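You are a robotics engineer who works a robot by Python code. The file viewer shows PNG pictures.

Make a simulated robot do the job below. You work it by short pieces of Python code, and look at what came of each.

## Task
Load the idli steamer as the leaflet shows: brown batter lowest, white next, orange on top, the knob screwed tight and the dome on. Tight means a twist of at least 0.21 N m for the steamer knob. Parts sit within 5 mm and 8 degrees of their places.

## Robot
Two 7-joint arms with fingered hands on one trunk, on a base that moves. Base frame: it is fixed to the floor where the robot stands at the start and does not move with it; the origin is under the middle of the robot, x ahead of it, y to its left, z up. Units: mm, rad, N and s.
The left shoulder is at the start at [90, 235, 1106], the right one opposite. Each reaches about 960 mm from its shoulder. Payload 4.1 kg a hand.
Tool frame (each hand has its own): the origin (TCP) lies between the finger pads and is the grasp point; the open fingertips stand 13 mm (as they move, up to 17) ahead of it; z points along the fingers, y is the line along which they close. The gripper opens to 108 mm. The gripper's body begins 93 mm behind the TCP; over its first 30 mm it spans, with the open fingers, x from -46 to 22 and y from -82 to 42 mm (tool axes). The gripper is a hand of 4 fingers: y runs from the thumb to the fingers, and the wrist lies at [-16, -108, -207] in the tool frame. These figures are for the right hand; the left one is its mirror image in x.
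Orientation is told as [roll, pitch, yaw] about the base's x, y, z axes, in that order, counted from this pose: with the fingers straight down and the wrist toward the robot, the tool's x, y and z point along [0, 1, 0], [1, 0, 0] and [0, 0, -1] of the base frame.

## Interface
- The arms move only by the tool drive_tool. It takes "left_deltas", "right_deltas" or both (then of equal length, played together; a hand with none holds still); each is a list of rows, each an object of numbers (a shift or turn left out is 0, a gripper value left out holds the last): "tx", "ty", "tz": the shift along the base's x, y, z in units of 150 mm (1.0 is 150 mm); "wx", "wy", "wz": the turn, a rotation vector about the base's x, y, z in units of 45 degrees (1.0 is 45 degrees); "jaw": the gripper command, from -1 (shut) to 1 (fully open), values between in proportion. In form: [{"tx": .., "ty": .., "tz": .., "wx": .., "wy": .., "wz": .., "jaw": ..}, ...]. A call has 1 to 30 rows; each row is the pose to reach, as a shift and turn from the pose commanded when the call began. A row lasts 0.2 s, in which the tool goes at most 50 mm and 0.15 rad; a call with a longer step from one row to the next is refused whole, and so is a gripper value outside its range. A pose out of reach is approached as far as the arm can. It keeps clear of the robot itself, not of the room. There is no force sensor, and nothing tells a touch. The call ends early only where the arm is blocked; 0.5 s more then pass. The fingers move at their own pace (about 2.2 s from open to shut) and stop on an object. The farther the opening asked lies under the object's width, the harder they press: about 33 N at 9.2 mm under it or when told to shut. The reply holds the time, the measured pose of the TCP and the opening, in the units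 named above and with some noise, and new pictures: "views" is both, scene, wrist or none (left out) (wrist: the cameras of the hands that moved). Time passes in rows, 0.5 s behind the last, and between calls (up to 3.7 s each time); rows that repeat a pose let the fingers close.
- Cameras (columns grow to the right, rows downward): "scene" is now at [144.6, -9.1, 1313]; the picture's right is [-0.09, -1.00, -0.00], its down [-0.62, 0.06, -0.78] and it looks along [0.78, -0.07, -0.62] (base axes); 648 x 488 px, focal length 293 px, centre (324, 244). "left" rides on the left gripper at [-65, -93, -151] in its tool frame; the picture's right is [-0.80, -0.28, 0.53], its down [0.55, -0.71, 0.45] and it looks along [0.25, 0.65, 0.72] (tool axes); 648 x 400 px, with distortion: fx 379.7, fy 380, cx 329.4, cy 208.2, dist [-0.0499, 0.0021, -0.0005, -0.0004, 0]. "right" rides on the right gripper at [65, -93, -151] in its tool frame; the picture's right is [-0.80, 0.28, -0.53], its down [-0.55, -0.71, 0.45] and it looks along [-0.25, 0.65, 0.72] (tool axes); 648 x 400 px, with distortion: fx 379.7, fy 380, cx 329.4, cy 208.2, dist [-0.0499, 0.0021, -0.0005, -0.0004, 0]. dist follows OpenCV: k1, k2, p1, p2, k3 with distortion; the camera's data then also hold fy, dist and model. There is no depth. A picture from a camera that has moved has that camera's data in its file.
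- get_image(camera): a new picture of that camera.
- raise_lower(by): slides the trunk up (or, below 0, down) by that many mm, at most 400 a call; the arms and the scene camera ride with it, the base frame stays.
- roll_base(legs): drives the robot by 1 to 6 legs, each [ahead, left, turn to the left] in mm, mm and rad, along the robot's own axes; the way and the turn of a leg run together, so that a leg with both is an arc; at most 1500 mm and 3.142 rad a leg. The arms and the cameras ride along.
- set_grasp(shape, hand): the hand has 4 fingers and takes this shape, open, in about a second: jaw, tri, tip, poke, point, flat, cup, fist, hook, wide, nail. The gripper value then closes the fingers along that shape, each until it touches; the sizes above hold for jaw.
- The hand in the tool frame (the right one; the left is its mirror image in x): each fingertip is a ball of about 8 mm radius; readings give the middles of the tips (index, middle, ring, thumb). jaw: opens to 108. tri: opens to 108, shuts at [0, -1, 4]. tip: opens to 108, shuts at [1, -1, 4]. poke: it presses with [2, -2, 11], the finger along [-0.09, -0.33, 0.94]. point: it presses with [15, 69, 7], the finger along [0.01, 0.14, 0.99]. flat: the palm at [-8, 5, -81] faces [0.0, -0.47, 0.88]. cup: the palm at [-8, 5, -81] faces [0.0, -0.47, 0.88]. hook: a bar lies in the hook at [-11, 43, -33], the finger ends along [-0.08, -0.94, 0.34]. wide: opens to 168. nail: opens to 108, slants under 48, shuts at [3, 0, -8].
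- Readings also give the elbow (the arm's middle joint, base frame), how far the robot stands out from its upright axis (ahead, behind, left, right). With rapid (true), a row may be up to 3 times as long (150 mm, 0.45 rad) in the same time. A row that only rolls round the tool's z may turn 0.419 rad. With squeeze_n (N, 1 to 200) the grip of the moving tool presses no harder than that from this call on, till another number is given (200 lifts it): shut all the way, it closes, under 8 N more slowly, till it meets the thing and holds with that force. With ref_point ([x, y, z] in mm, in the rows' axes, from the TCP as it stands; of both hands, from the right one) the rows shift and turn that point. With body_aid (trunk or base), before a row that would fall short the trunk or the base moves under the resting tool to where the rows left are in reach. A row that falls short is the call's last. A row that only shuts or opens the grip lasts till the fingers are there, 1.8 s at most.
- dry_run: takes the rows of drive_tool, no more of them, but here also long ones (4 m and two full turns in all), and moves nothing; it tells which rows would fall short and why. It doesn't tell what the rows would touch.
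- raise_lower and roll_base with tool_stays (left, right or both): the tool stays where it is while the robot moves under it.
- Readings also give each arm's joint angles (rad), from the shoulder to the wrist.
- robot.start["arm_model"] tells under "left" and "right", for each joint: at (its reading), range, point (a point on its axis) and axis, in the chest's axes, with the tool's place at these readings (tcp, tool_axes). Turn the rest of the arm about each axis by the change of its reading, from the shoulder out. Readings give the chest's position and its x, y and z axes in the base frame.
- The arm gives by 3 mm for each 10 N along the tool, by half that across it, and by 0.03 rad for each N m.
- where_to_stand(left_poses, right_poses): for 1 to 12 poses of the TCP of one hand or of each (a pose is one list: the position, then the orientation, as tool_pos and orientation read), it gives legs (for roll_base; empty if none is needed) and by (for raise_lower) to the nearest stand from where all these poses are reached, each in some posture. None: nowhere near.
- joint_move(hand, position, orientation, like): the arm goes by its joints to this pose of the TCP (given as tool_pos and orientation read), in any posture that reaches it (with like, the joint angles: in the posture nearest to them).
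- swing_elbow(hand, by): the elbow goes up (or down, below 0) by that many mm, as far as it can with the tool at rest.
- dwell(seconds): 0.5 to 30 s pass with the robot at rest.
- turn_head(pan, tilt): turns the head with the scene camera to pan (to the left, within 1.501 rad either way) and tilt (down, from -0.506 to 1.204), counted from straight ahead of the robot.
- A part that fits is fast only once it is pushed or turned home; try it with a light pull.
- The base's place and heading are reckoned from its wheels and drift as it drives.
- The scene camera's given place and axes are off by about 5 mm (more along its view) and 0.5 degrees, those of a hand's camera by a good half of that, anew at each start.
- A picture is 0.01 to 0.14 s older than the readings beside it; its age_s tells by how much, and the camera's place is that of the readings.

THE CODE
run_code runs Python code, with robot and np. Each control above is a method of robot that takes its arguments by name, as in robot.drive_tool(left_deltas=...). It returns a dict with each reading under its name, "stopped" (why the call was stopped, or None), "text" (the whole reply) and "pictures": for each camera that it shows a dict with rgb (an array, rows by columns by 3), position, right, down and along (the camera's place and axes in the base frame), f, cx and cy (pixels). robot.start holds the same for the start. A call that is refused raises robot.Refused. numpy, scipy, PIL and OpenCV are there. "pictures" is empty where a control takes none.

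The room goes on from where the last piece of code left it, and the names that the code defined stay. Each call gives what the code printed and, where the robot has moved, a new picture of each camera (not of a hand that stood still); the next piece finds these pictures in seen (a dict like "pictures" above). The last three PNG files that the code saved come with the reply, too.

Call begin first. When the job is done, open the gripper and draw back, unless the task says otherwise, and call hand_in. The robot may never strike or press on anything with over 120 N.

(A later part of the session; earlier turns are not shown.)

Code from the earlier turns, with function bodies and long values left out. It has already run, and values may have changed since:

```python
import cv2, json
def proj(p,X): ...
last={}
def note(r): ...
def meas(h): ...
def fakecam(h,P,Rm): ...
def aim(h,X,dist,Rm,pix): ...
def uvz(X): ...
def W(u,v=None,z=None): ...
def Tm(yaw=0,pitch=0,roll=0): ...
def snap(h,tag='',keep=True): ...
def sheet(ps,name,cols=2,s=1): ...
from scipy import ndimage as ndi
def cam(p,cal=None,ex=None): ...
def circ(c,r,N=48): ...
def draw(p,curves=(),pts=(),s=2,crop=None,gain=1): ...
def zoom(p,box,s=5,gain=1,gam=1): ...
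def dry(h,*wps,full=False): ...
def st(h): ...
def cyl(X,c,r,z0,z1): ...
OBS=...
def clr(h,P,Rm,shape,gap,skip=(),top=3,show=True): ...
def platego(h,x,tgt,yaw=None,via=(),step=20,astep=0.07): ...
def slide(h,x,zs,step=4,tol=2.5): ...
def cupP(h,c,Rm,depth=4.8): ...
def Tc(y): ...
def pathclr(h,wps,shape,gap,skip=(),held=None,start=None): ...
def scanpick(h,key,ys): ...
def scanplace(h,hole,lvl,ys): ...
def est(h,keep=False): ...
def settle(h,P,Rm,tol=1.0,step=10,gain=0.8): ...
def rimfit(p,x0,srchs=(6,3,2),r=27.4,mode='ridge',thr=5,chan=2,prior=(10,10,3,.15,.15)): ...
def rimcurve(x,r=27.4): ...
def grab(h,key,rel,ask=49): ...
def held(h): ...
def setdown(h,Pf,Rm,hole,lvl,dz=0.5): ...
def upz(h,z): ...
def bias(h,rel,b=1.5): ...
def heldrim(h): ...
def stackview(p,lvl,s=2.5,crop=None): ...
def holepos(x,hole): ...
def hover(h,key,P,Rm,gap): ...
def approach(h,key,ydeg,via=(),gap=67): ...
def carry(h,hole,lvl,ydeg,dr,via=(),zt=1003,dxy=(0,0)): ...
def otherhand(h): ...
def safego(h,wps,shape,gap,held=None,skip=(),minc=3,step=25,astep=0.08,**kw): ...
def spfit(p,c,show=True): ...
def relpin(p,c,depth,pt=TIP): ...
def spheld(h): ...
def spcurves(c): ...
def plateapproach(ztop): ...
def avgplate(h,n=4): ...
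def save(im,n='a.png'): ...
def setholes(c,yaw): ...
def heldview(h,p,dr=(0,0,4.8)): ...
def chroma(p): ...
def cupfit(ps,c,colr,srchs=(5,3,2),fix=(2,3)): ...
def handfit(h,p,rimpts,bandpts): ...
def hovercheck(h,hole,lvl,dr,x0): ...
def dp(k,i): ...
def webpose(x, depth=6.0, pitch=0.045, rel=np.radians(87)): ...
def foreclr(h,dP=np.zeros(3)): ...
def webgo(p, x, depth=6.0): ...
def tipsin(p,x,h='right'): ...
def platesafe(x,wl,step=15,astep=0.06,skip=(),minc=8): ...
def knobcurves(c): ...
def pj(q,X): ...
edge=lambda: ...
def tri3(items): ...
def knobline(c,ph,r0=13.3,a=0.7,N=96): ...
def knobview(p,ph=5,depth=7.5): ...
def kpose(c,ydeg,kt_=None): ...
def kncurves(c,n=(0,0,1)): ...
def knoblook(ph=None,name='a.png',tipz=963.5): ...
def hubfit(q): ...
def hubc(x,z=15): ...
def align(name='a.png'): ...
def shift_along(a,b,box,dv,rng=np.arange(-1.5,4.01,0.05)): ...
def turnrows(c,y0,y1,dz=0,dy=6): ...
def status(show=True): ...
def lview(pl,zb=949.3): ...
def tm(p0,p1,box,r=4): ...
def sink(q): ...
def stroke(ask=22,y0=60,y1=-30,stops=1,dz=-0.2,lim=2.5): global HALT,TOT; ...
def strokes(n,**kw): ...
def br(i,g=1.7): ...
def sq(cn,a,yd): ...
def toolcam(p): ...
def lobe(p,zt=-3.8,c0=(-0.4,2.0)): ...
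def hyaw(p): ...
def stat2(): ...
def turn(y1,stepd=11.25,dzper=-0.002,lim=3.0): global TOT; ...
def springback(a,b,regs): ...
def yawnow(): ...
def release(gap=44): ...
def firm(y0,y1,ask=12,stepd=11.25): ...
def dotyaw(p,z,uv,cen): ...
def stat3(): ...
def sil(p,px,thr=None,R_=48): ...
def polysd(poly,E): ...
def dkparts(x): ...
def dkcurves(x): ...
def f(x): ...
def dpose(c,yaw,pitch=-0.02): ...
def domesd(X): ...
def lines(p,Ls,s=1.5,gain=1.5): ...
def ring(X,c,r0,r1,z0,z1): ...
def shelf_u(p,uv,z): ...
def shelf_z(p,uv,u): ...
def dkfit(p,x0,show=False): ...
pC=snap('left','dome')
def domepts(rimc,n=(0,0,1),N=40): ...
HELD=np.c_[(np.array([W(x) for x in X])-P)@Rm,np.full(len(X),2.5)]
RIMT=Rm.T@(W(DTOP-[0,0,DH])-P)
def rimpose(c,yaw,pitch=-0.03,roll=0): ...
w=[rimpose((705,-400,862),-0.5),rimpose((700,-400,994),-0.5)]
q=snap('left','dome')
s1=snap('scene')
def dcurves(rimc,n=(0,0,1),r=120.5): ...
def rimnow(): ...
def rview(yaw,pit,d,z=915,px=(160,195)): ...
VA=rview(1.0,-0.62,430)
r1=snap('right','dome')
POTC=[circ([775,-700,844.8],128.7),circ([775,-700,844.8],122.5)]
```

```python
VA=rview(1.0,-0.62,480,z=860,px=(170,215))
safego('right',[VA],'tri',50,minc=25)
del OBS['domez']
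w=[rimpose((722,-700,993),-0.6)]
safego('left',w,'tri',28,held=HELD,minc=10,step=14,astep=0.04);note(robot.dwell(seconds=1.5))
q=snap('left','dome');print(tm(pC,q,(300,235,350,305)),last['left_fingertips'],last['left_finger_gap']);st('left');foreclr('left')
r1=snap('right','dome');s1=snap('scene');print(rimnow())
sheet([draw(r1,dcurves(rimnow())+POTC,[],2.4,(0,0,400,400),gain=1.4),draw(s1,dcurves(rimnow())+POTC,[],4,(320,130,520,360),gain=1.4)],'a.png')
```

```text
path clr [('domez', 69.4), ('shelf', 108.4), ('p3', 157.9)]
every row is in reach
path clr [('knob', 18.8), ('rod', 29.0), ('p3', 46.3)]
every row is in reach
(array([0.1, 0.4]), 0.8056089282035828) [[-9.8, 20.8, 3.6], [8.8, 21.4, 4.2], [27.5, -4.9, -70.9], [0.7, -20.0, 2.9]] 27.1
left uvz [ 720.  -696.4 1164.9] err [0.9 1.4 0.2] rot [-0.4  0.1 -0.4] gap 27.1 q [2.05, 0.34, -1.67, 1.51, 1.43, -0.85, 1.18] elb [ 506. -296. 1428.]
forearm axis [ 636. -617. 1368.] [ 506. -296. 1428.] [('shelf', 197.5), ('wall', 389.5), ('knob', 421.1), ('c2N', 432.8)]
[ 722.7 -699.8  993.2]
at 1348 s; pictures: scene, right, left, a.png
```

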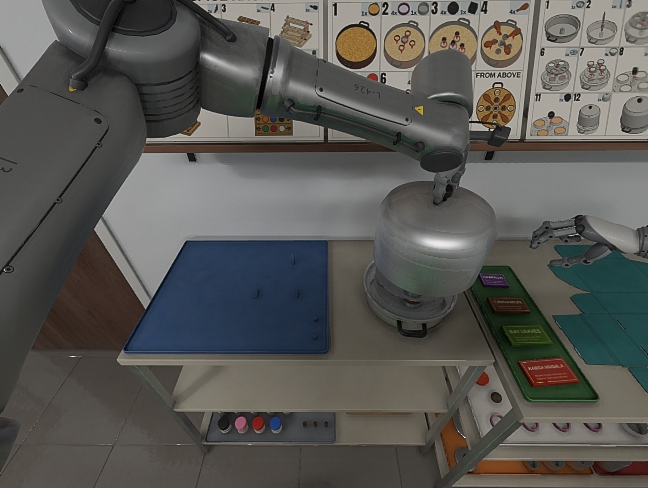

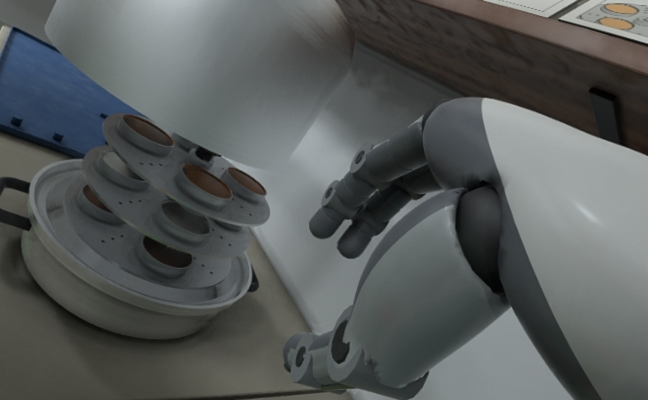

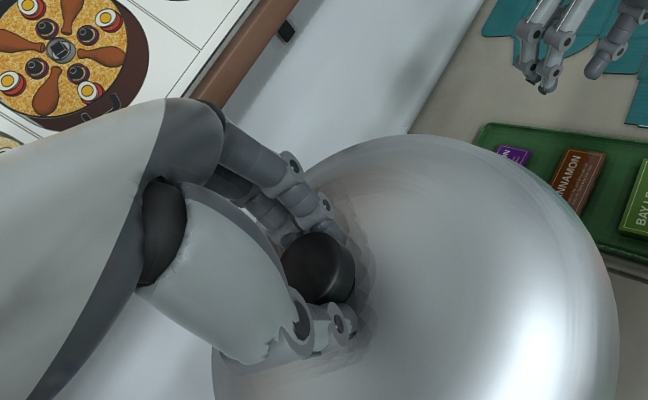

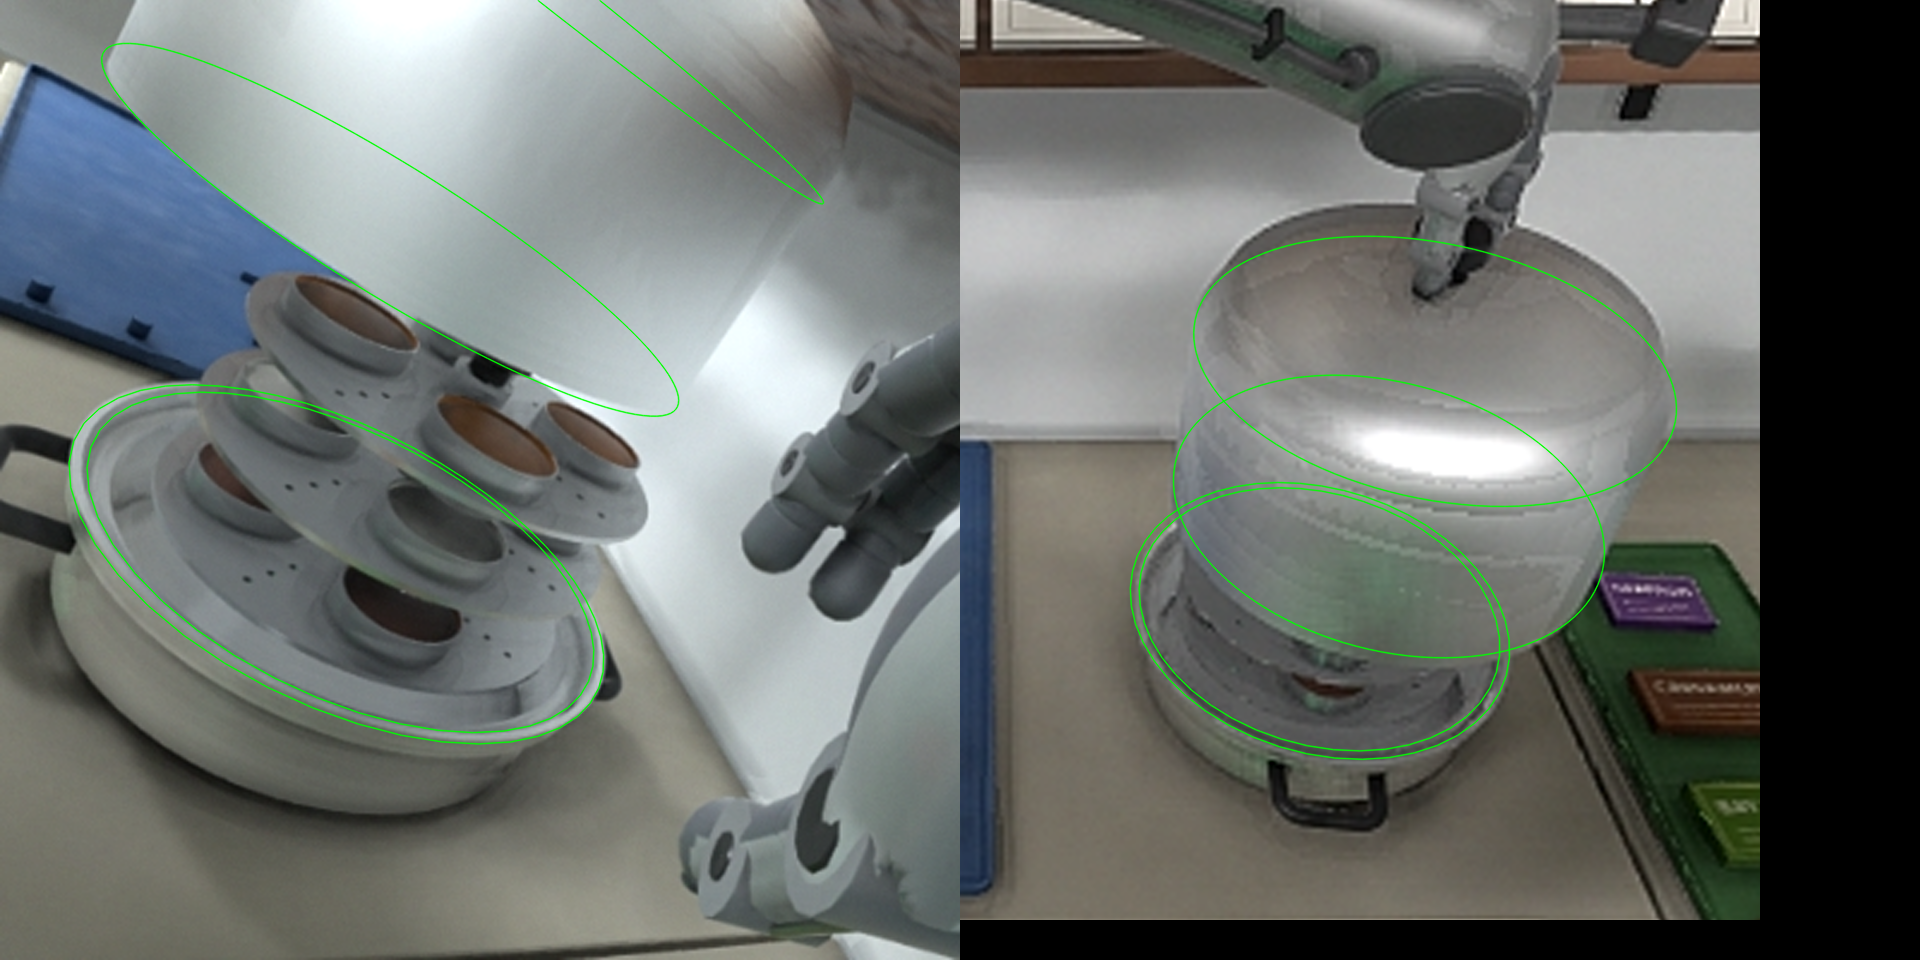

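```python
w=[rimpose((745,-700,965),-0.6),rimpose((774,-700.5,956),-0.6)]
safego('left',w,'tri',28,held=HELD,minc=8,step=7,astep=0.04);note(robot.dwell(seconds=1.5))
def dlook(name='a.png',box=(0,0,400,400)):
    q=snap('left','dome');print(tm(pC,q,(300,235,350,305)),last['left_finger_gap'],'rim by readings',rimnow())
    r1=snap('right','dome');s1=snap('scene');C_=dcurves(rimnow(),r=119.7)
    sheet([draw(r1,C_+POTC,[],2.4,box,gain=1.4),draw(s1,C_+POTC,[],4,(320,130,520,360),gain=1.4)],name);return r1,s1,q
r1,s1,q=dlook();foreclr('left')
```

```text
path clr [('shelf', 11.0), ('c2F', 20.4), ('c2L', 28.4)]
every row is in reach
(array([0. , 0.4]), 0.7383835911750793) 27.1 rim by readings [ 775.7 -701.8  957.2]
forearm axis [ 689. -619. 1332.] [ 517. -317. 1386.] [('shelf', 144.5), ('wall', 336.5), ('knob', 373.0), ('rod', 385.9)]
at 1352 s; pictures: scene, left, a.png
```

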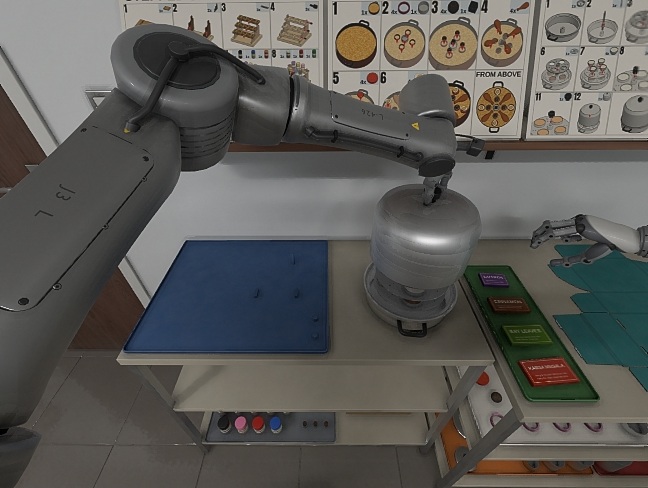

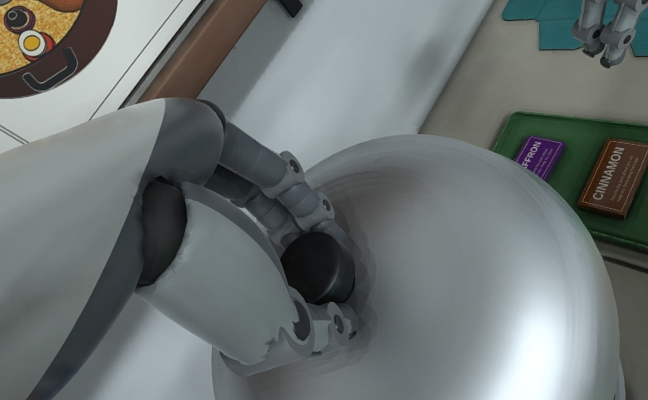

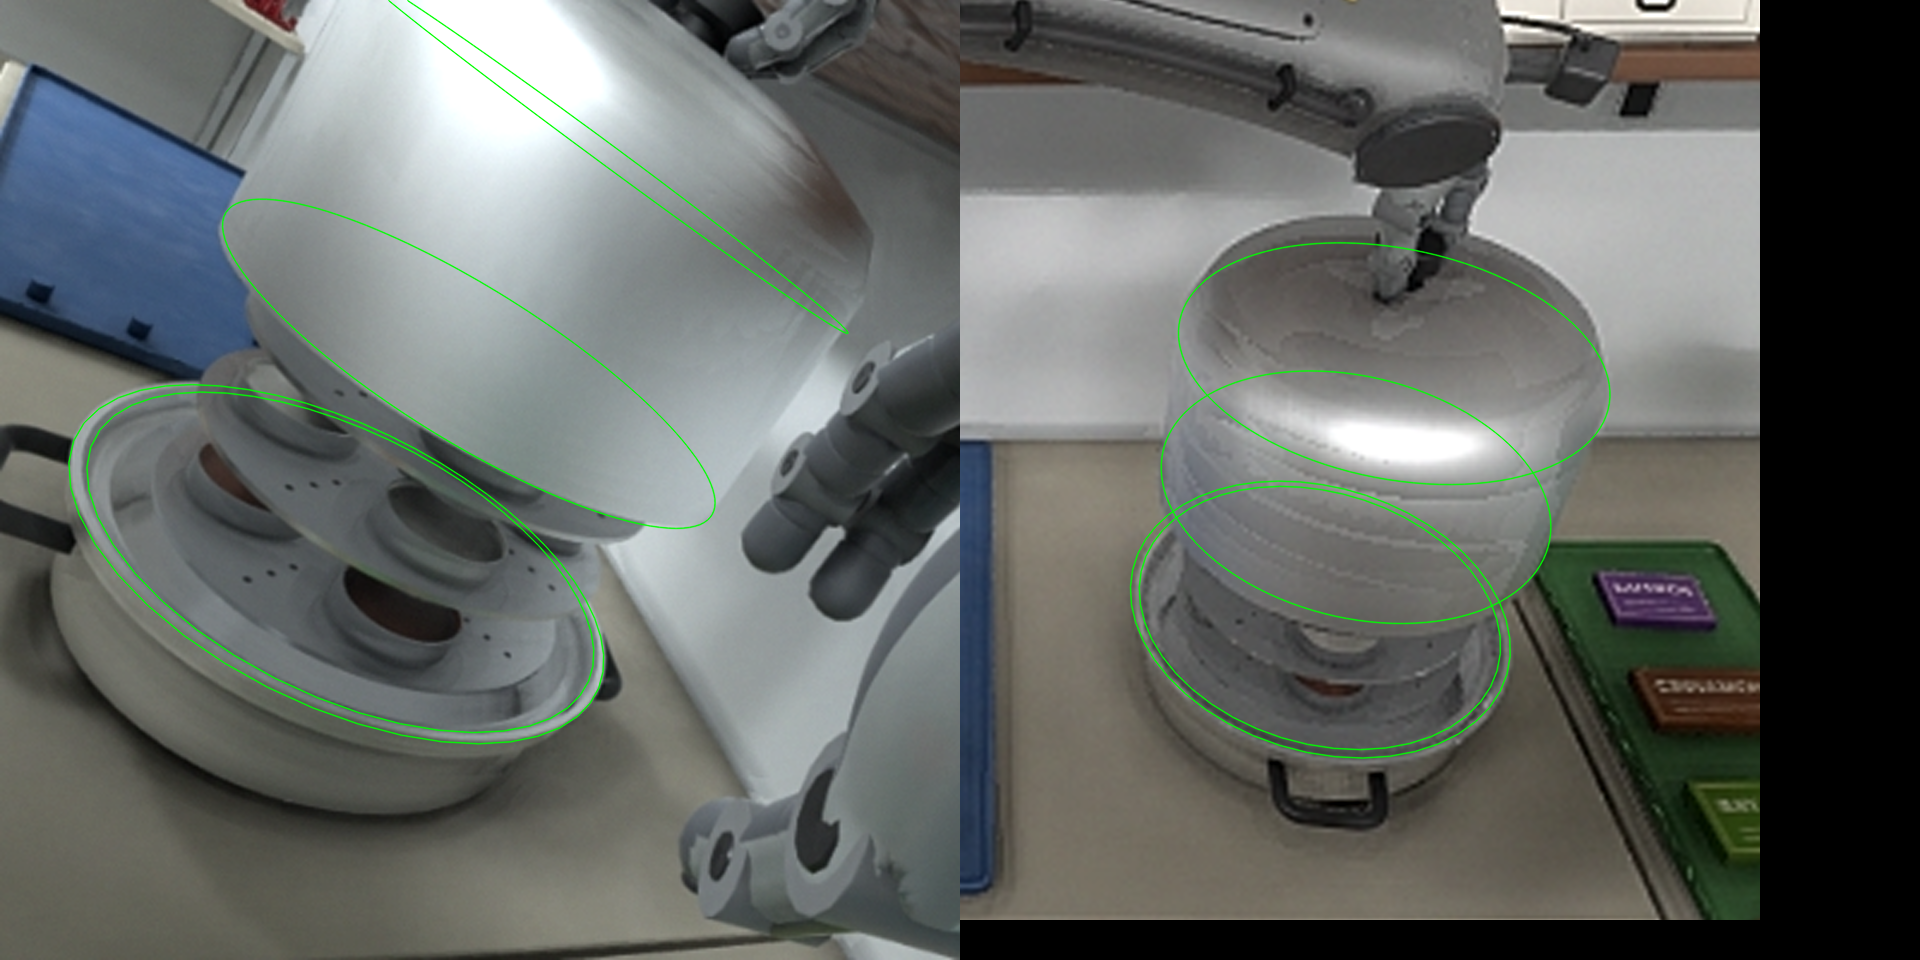

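```python
w=[rimpose((774.5,-700.5,856),-0.6)]
safego('left',w,'tri',28,held=HELD,minc=3,step=6,astep=0.04,skip=('knob','rod'));note(robot.dwell(seconds=1.5))
r1,s1,q=dlook();save(zoom(r1,(10,120,290,340),6,gain=1.7),'b.png')
```

```text
path clr [('pot', 10.5), ('shelf', 10.9), ('p3', 16.5)]
every row is in reach
(array([-0.2,  0.4]), 0.7581279873847961) 27.7 rim by readings [ 774.7 -702.7  856.3]
at 1357 s; pictures: scene, left, a.png, b.png
```

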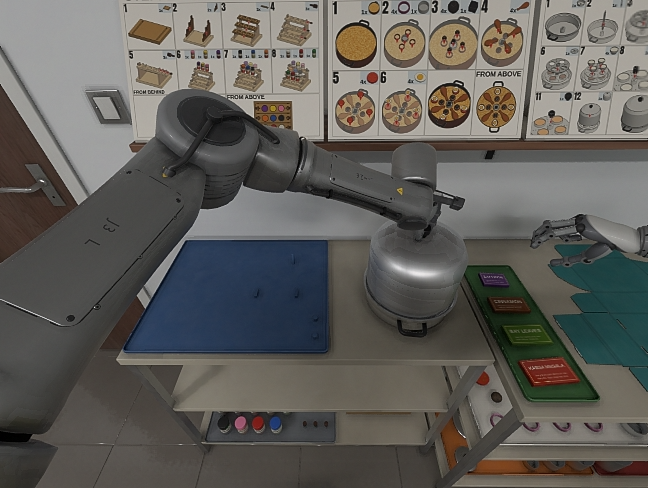

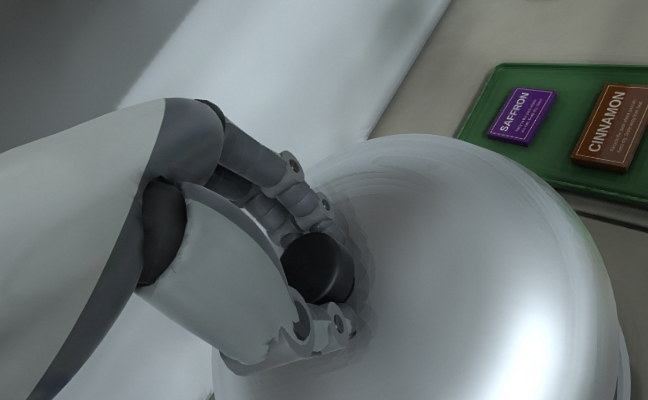

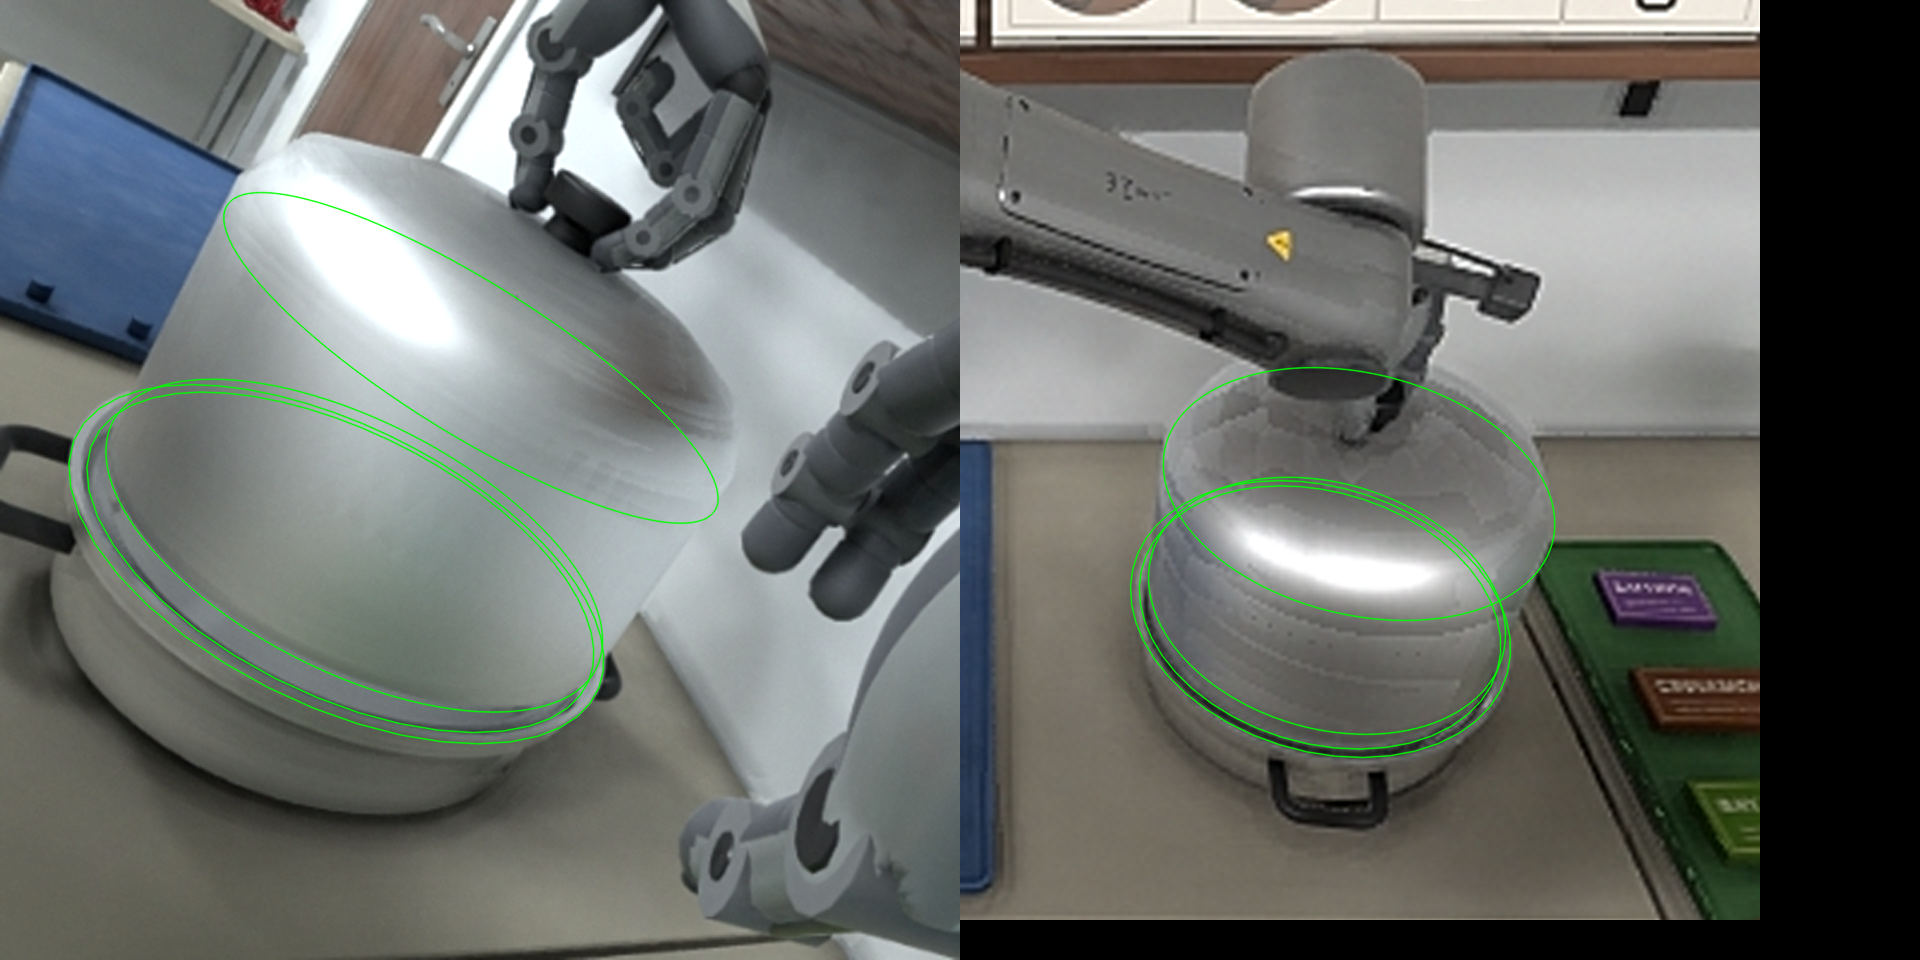

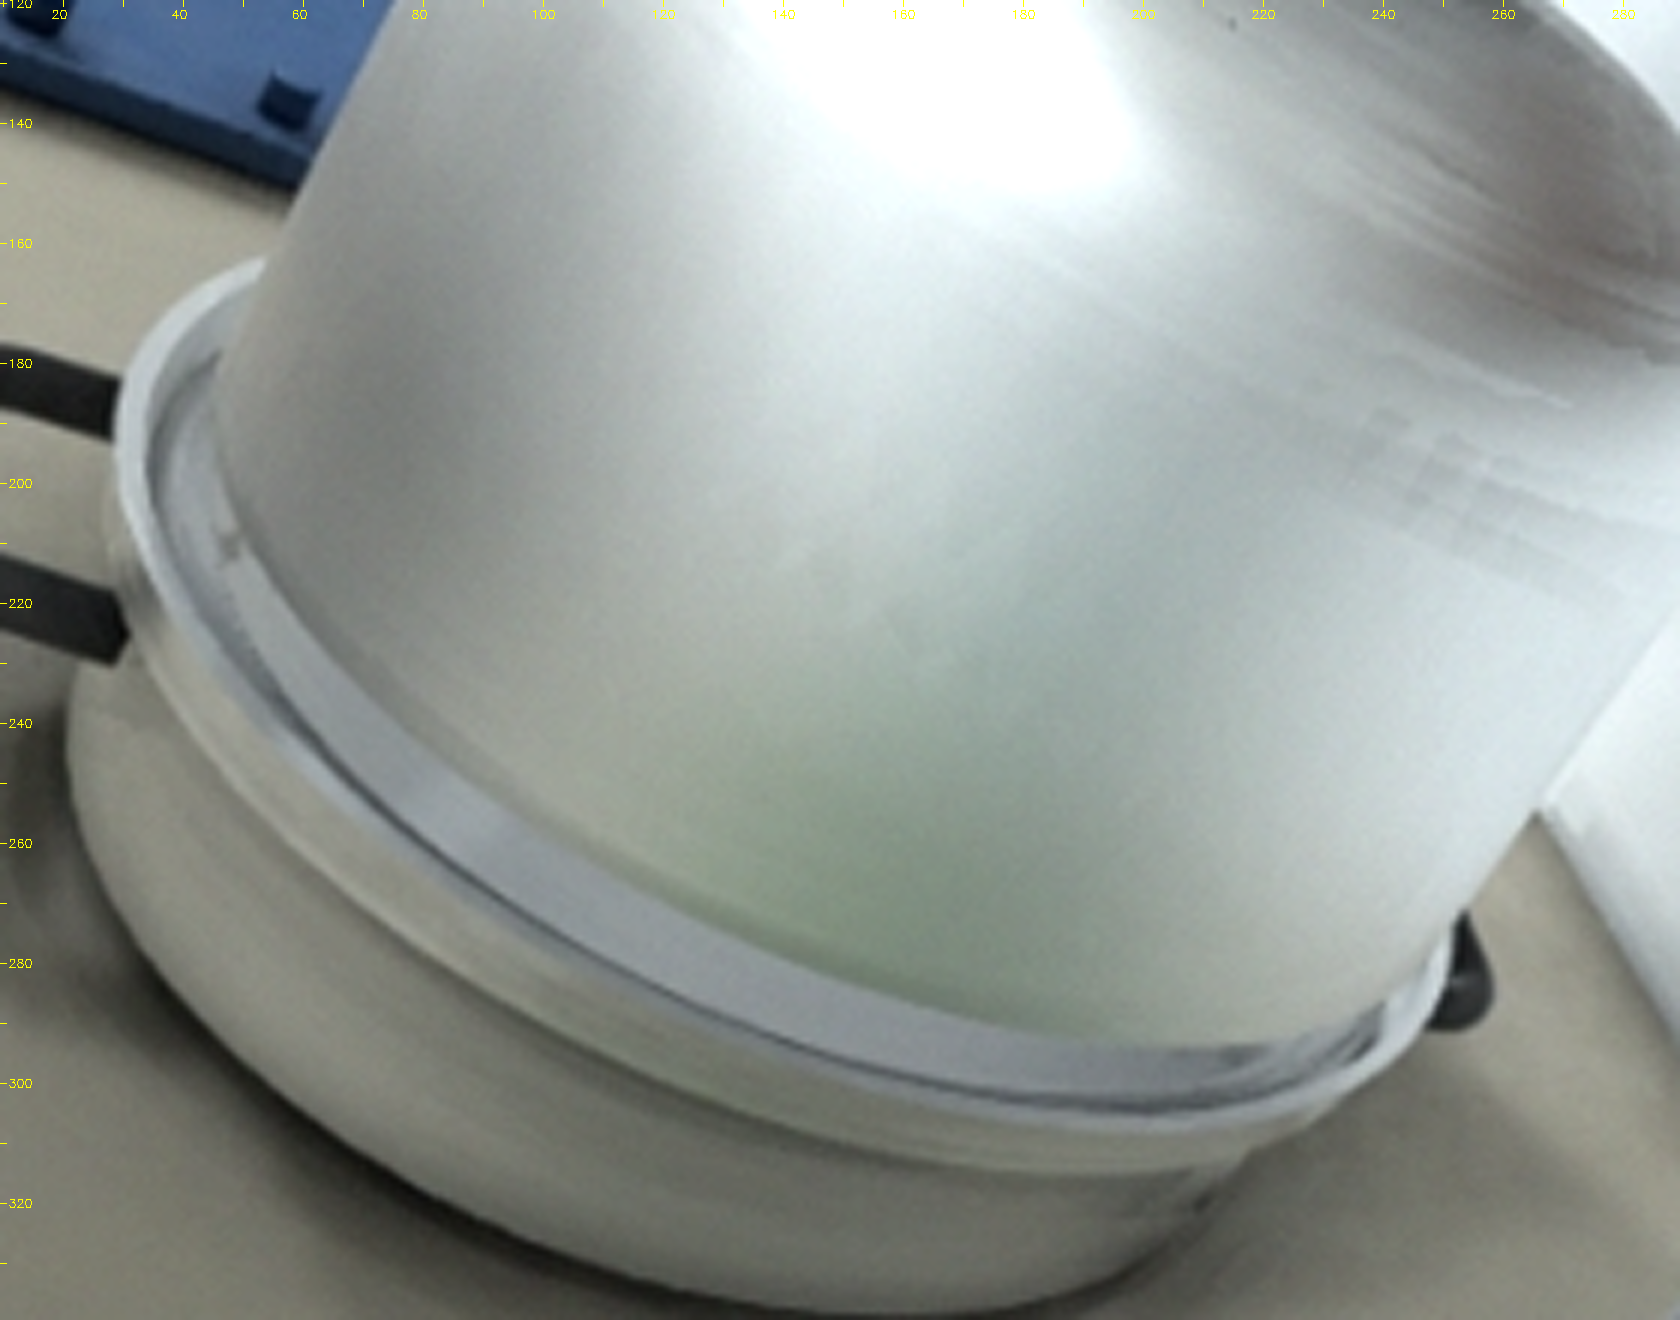

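```python
rA=r1
OBS['domez']=lambda X:cyl(X,(775,-700),135,780,1050)
VB=rview(0.05,-0.55,440,z=860,px=(175,215));VM=rview(0.55,-0.6,480,z=870,px=(170,215))
print(uvz(VB[0]),uvz(fakecam('right',*VB)['position']))
safego('right',[VM,VB],'tri',50,minc=25);st('right');foreclr('right')
rB,s1,q=dlook();save(zoom(rB,(10,110,310,350),6,gain=1.7),'b.png')
```

```text
[ 557.3 -803.6  998.5] [ 395.3 -746.3 1077.5]
path clr [('domez', 66.8), ('p3', 128.9), ('hand', 134.7)]
every row is in reach
right uvz [ 561.1 -804.  1001.6] err [ 3.8 -0.5  3.1] rot [ 0.   0.1 -0.1] gap 49.2 q [-0.24, 1.13, -0.29, 2.52, -0.13, -0.91, 1.17] elb [  102. -1037.  1068.]
forearm axis [ 362. -830. 1122.] [  102. -1037.  1068.] [('floor', 282.0), ('domez', 306.5), ('p3', 384.6), ('c2N', 394.5)]
(array([-0.2,  0.4]), 0.7548323273658752) 27.7 rim by readings [ 774.9 -702.3  856. ]
at 1361 s; pictures: scene, right, a.png, b.png
```

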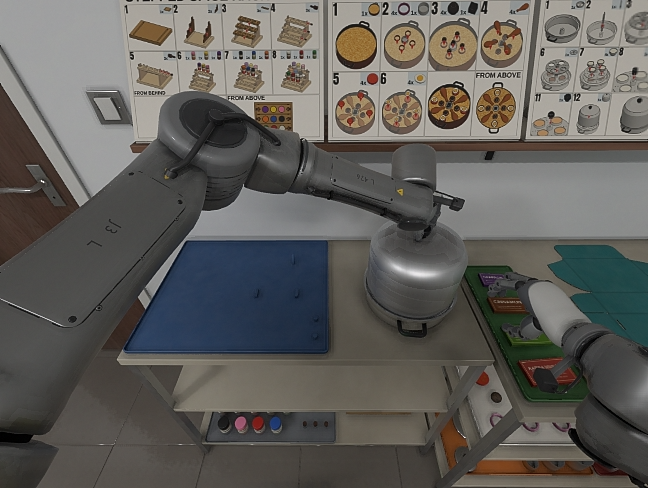

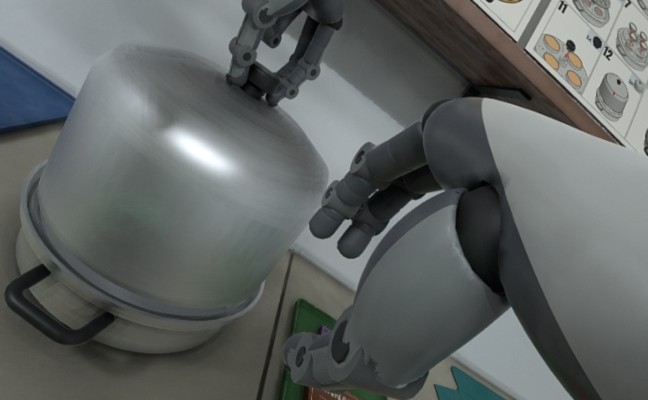

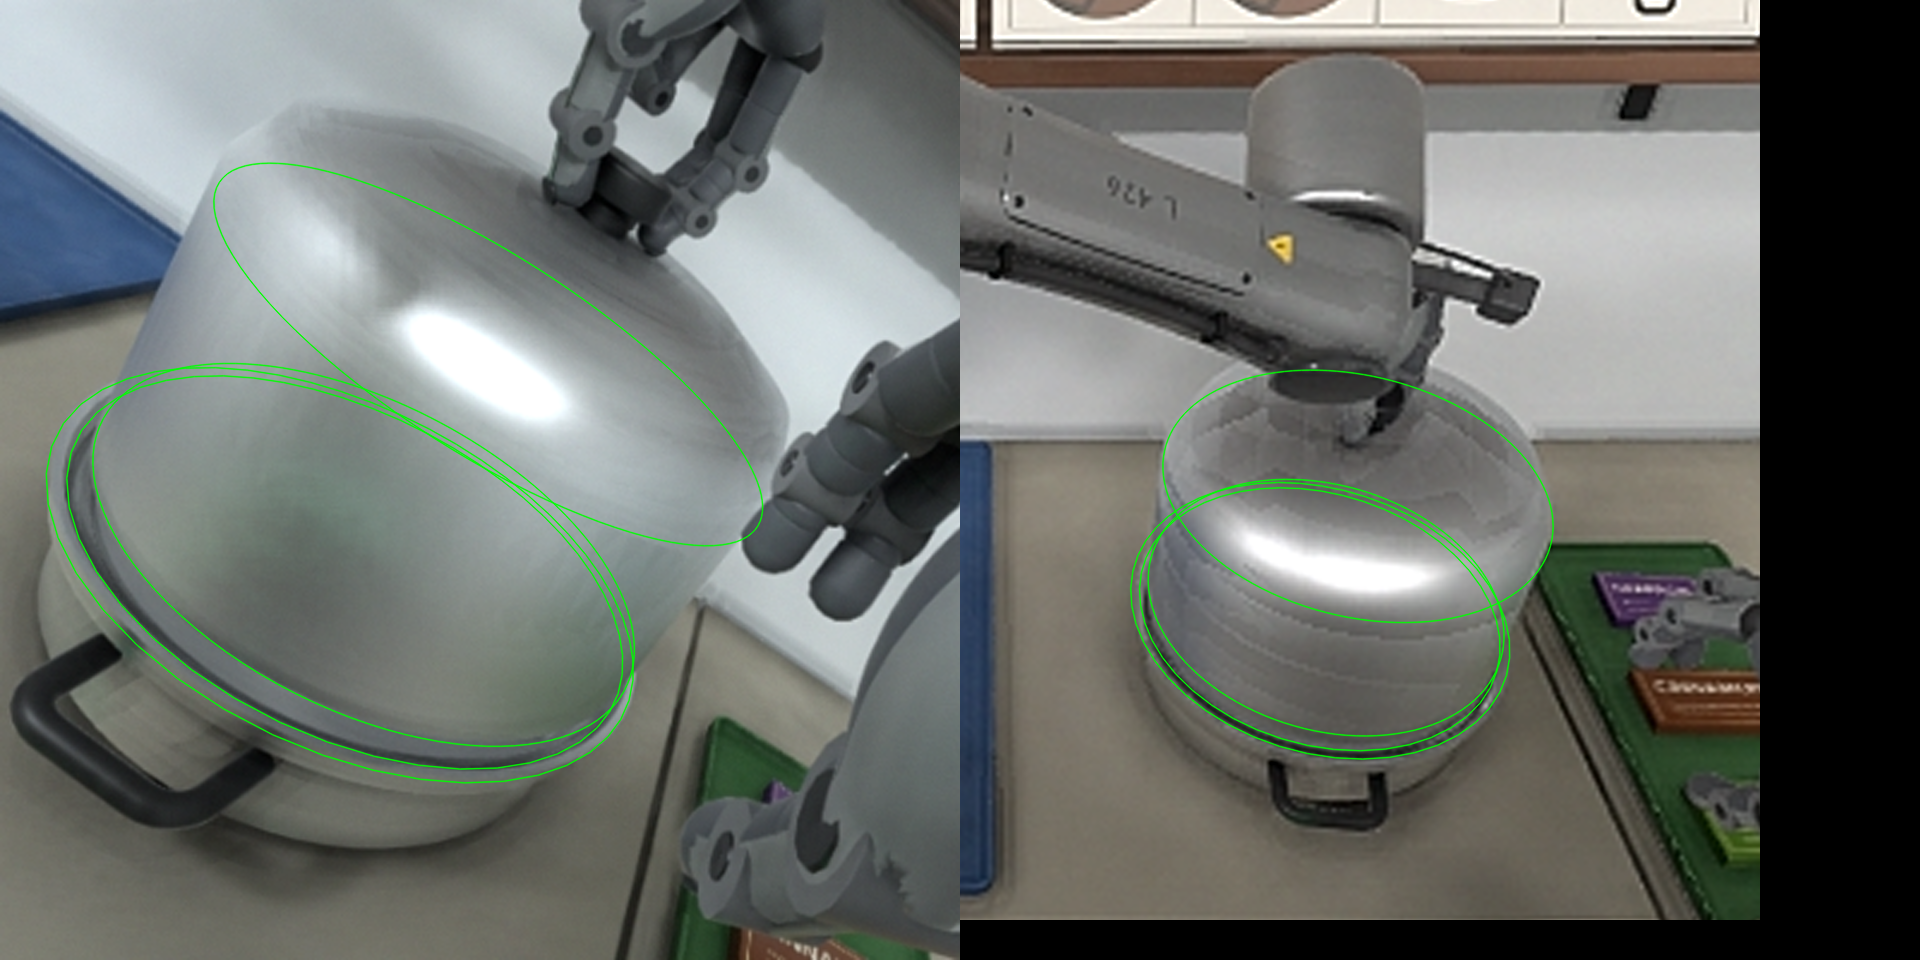

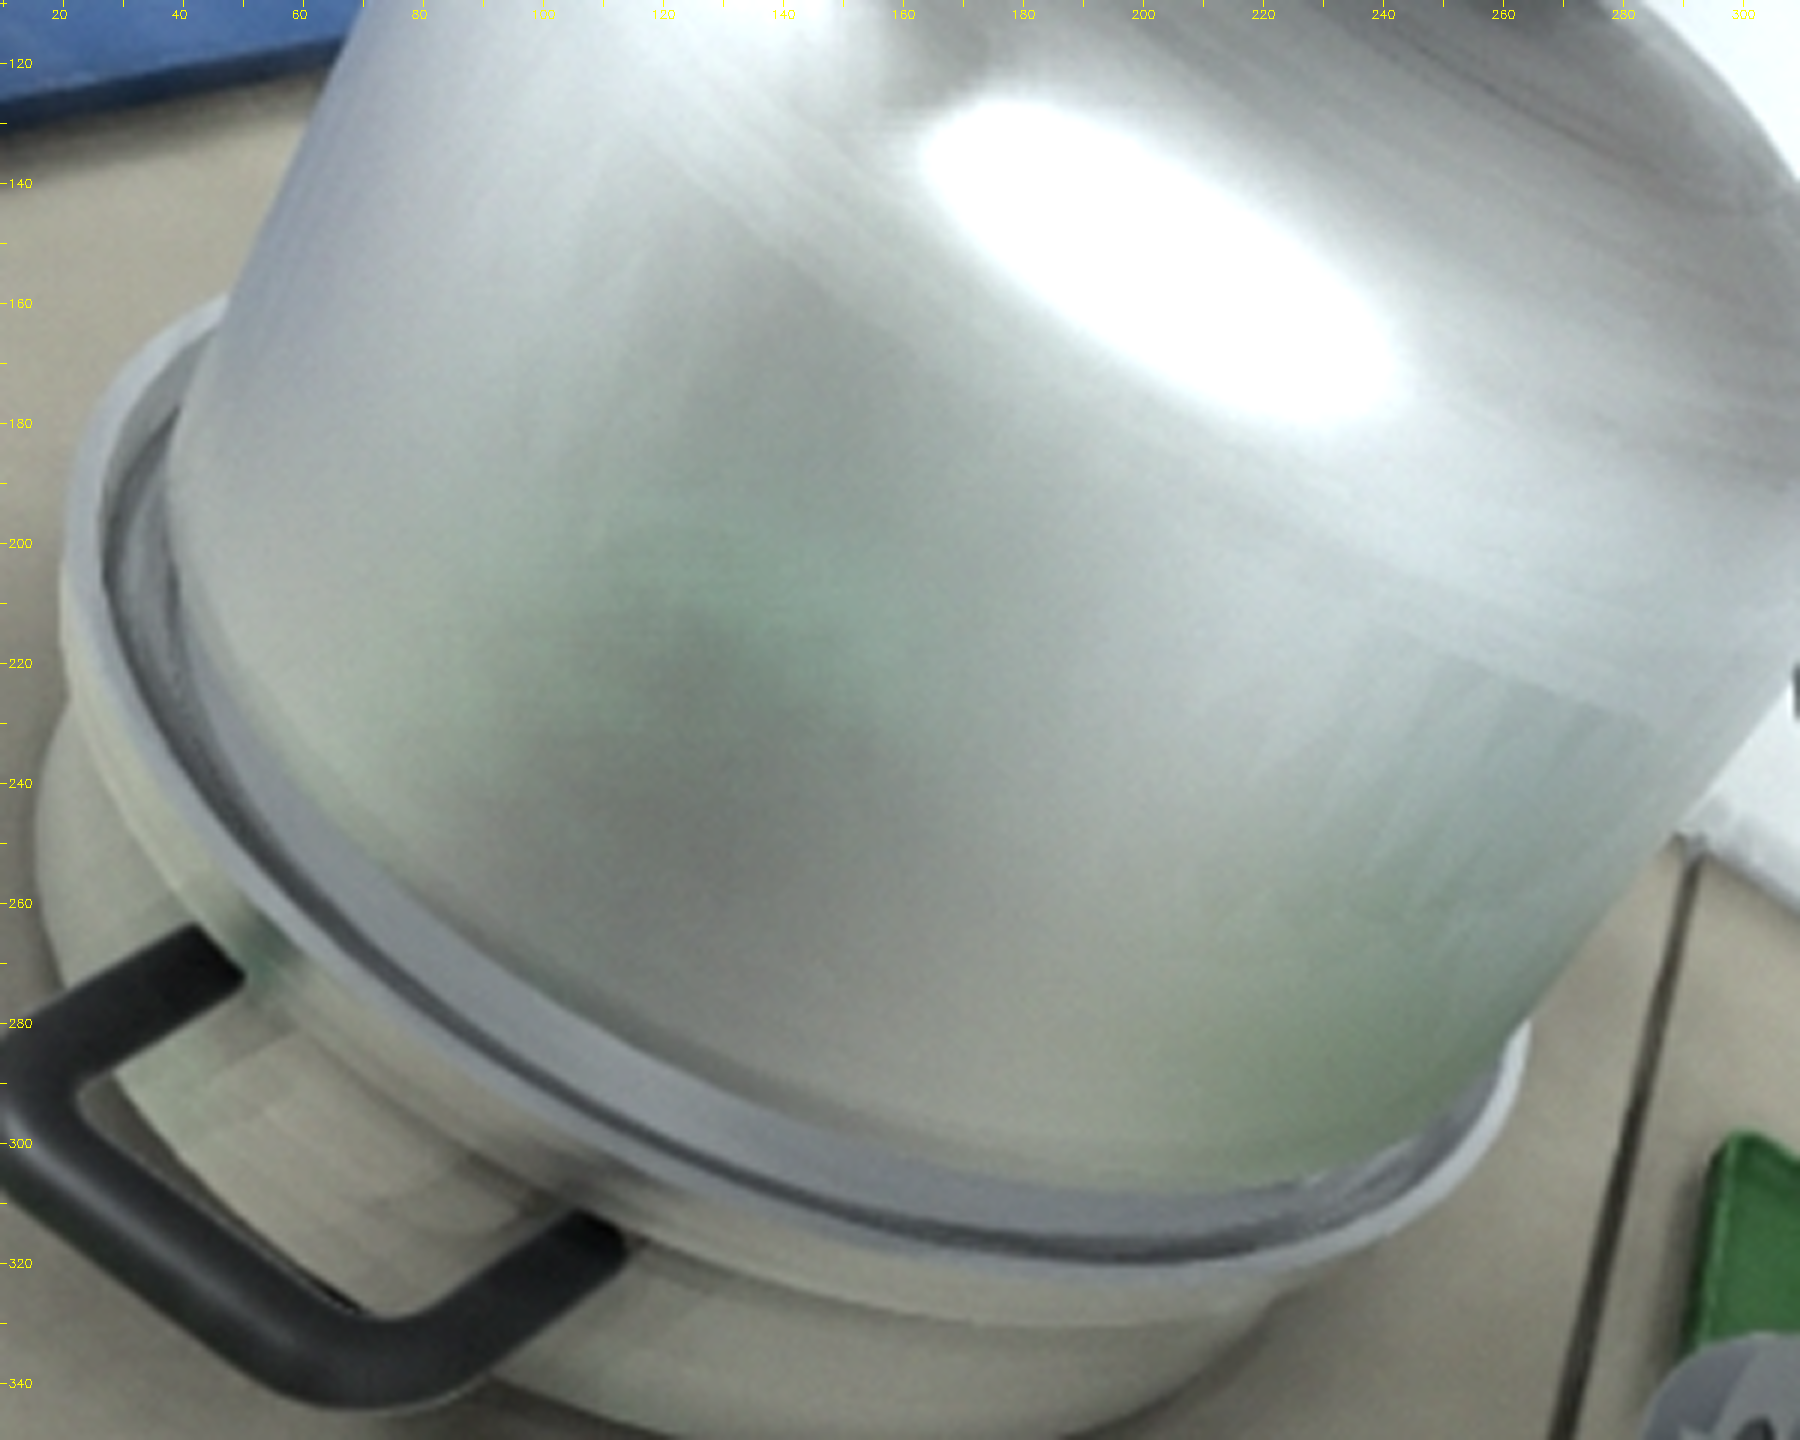

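```python
def elev(p,z0=800,z1=1000,s=5,half=150,gain=1.7):
    q=cam(p);d=np.array([775,-700,0])-q['position']*[1,1,0];D=np.linalg.norm(d);d/=D;e=np.array([d[1],-d[0],0])  # e: to the right
    xs=np.arange(-half,half,1/s);zs=np.arange(z1,z0,-1/s)
    X=np.array([775,-700,0])+xs[None,:,None]*e+zs[:,None,None]*np.array([0,0,1])
    uv=proj(q,X.reshape(-1,3)).reshape(len(zs),len(xs),2).astype(np.float32)
    im=cv2.remap(p['rgb'],uv[...,0],uv[...,1],cv2.INTER_CUBIC)
    return im,xs,zs,e,D
def offs(p,name=None,zr=(885,930)):
    im,xs,zs,e,D=elev(p);G=ndi.gaussian_filter(im.astype(float),(3,2,0));gx=np.linalg.norm(np.gradient(G,axis=1),axis=2)
    out={}
    def edge(zlo,zhi,xlo,xhi):
        m=(zs>zlo)&(zs<zhi);k=(xs>xlo)&(xs<xhi);pr=gx[m][:,k].mean(0);return xs[k][pr.argmax()]
    k=D/np.sqrt(D*D-120**2);kp=D/np.sqrt(D*D-128.7**2)
    zc=844.8+(cam(p)['position'][2]-844.8)*(1-D*D/(D*D-128.7**2))
    dl,dr=edge(875,890,-135,-112),edge(875,890,112,135);dl2,dr2=edge(925,945,-135,-112),edge(925,945,112,135)
    pl_,pr_=edge(zc-3,zc+3,-141,-131),edge(zc-3,zc+3,131,141)
    print('dome',dl,dr,'r %.1f'%((dr-dl)/2/k),'upper',dl2,dr2,'pot',pl_,pr_,'r %.1f'%((pr_-pl_)/2/kp),'offset to right %.1f (upper %.1f)'%((dl+dr)/2/k**2-(pl_+pr_)/2/kp**2,(dl2+dr2)/2/k**2-(pl_+pr_)/2/kp**2),'e',e.round(2))
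    im=np.clip(im*1.7,0,255).astype(np.uint8)
    for x,z in ((dl,882),(dr,882),(dl2,935),(dr2,935),(pl_,zc),(pr_,zc)):
        X=int((x+150)*5);Z=int((1000-z)*5);cv2.line(im,(X,Z-25),(X,Z-10),(255,0,0),1);cv2.line(im,(X,Z+10),(X,Z+25),(255,0,0),1)
    return im,(dl+dr)/2/k**2-(pl_+pr_)/2/kp**2,e
iA,oA,eA=offs(rA);iB,oB,eB=offs(rB)
print('dome minus pot (u,v)',np.linalg.solve(np.array([eA[:2],eB[:2]]),[oA,oB]))
sheet([iA[200:],iB[200:]],'a.png',cols=1)
```

```text
dome -124.40000000000146 125.99999999998431 r 120.1 upper -125.4000000000014 124.79999999998438 pot -131.00000000000108 134.7999999999838 r 126.6 offset to right -1.0 (upper -2.0) e [ 0.9 -0.5  0. ]
dome -126.00000000000136 134.9999999999838 r 123.6 upper -127.00000000000131 125.39999999998435 pot -131.40000000000106 131.79999999998398 r 123.5 offset to right 3.9 (upper -0.9) e [ 0.1 -1.   0. ]
dome minus pot (u,v) [-3.4 -4.3]
at 1361 s; pictures: a.png
```

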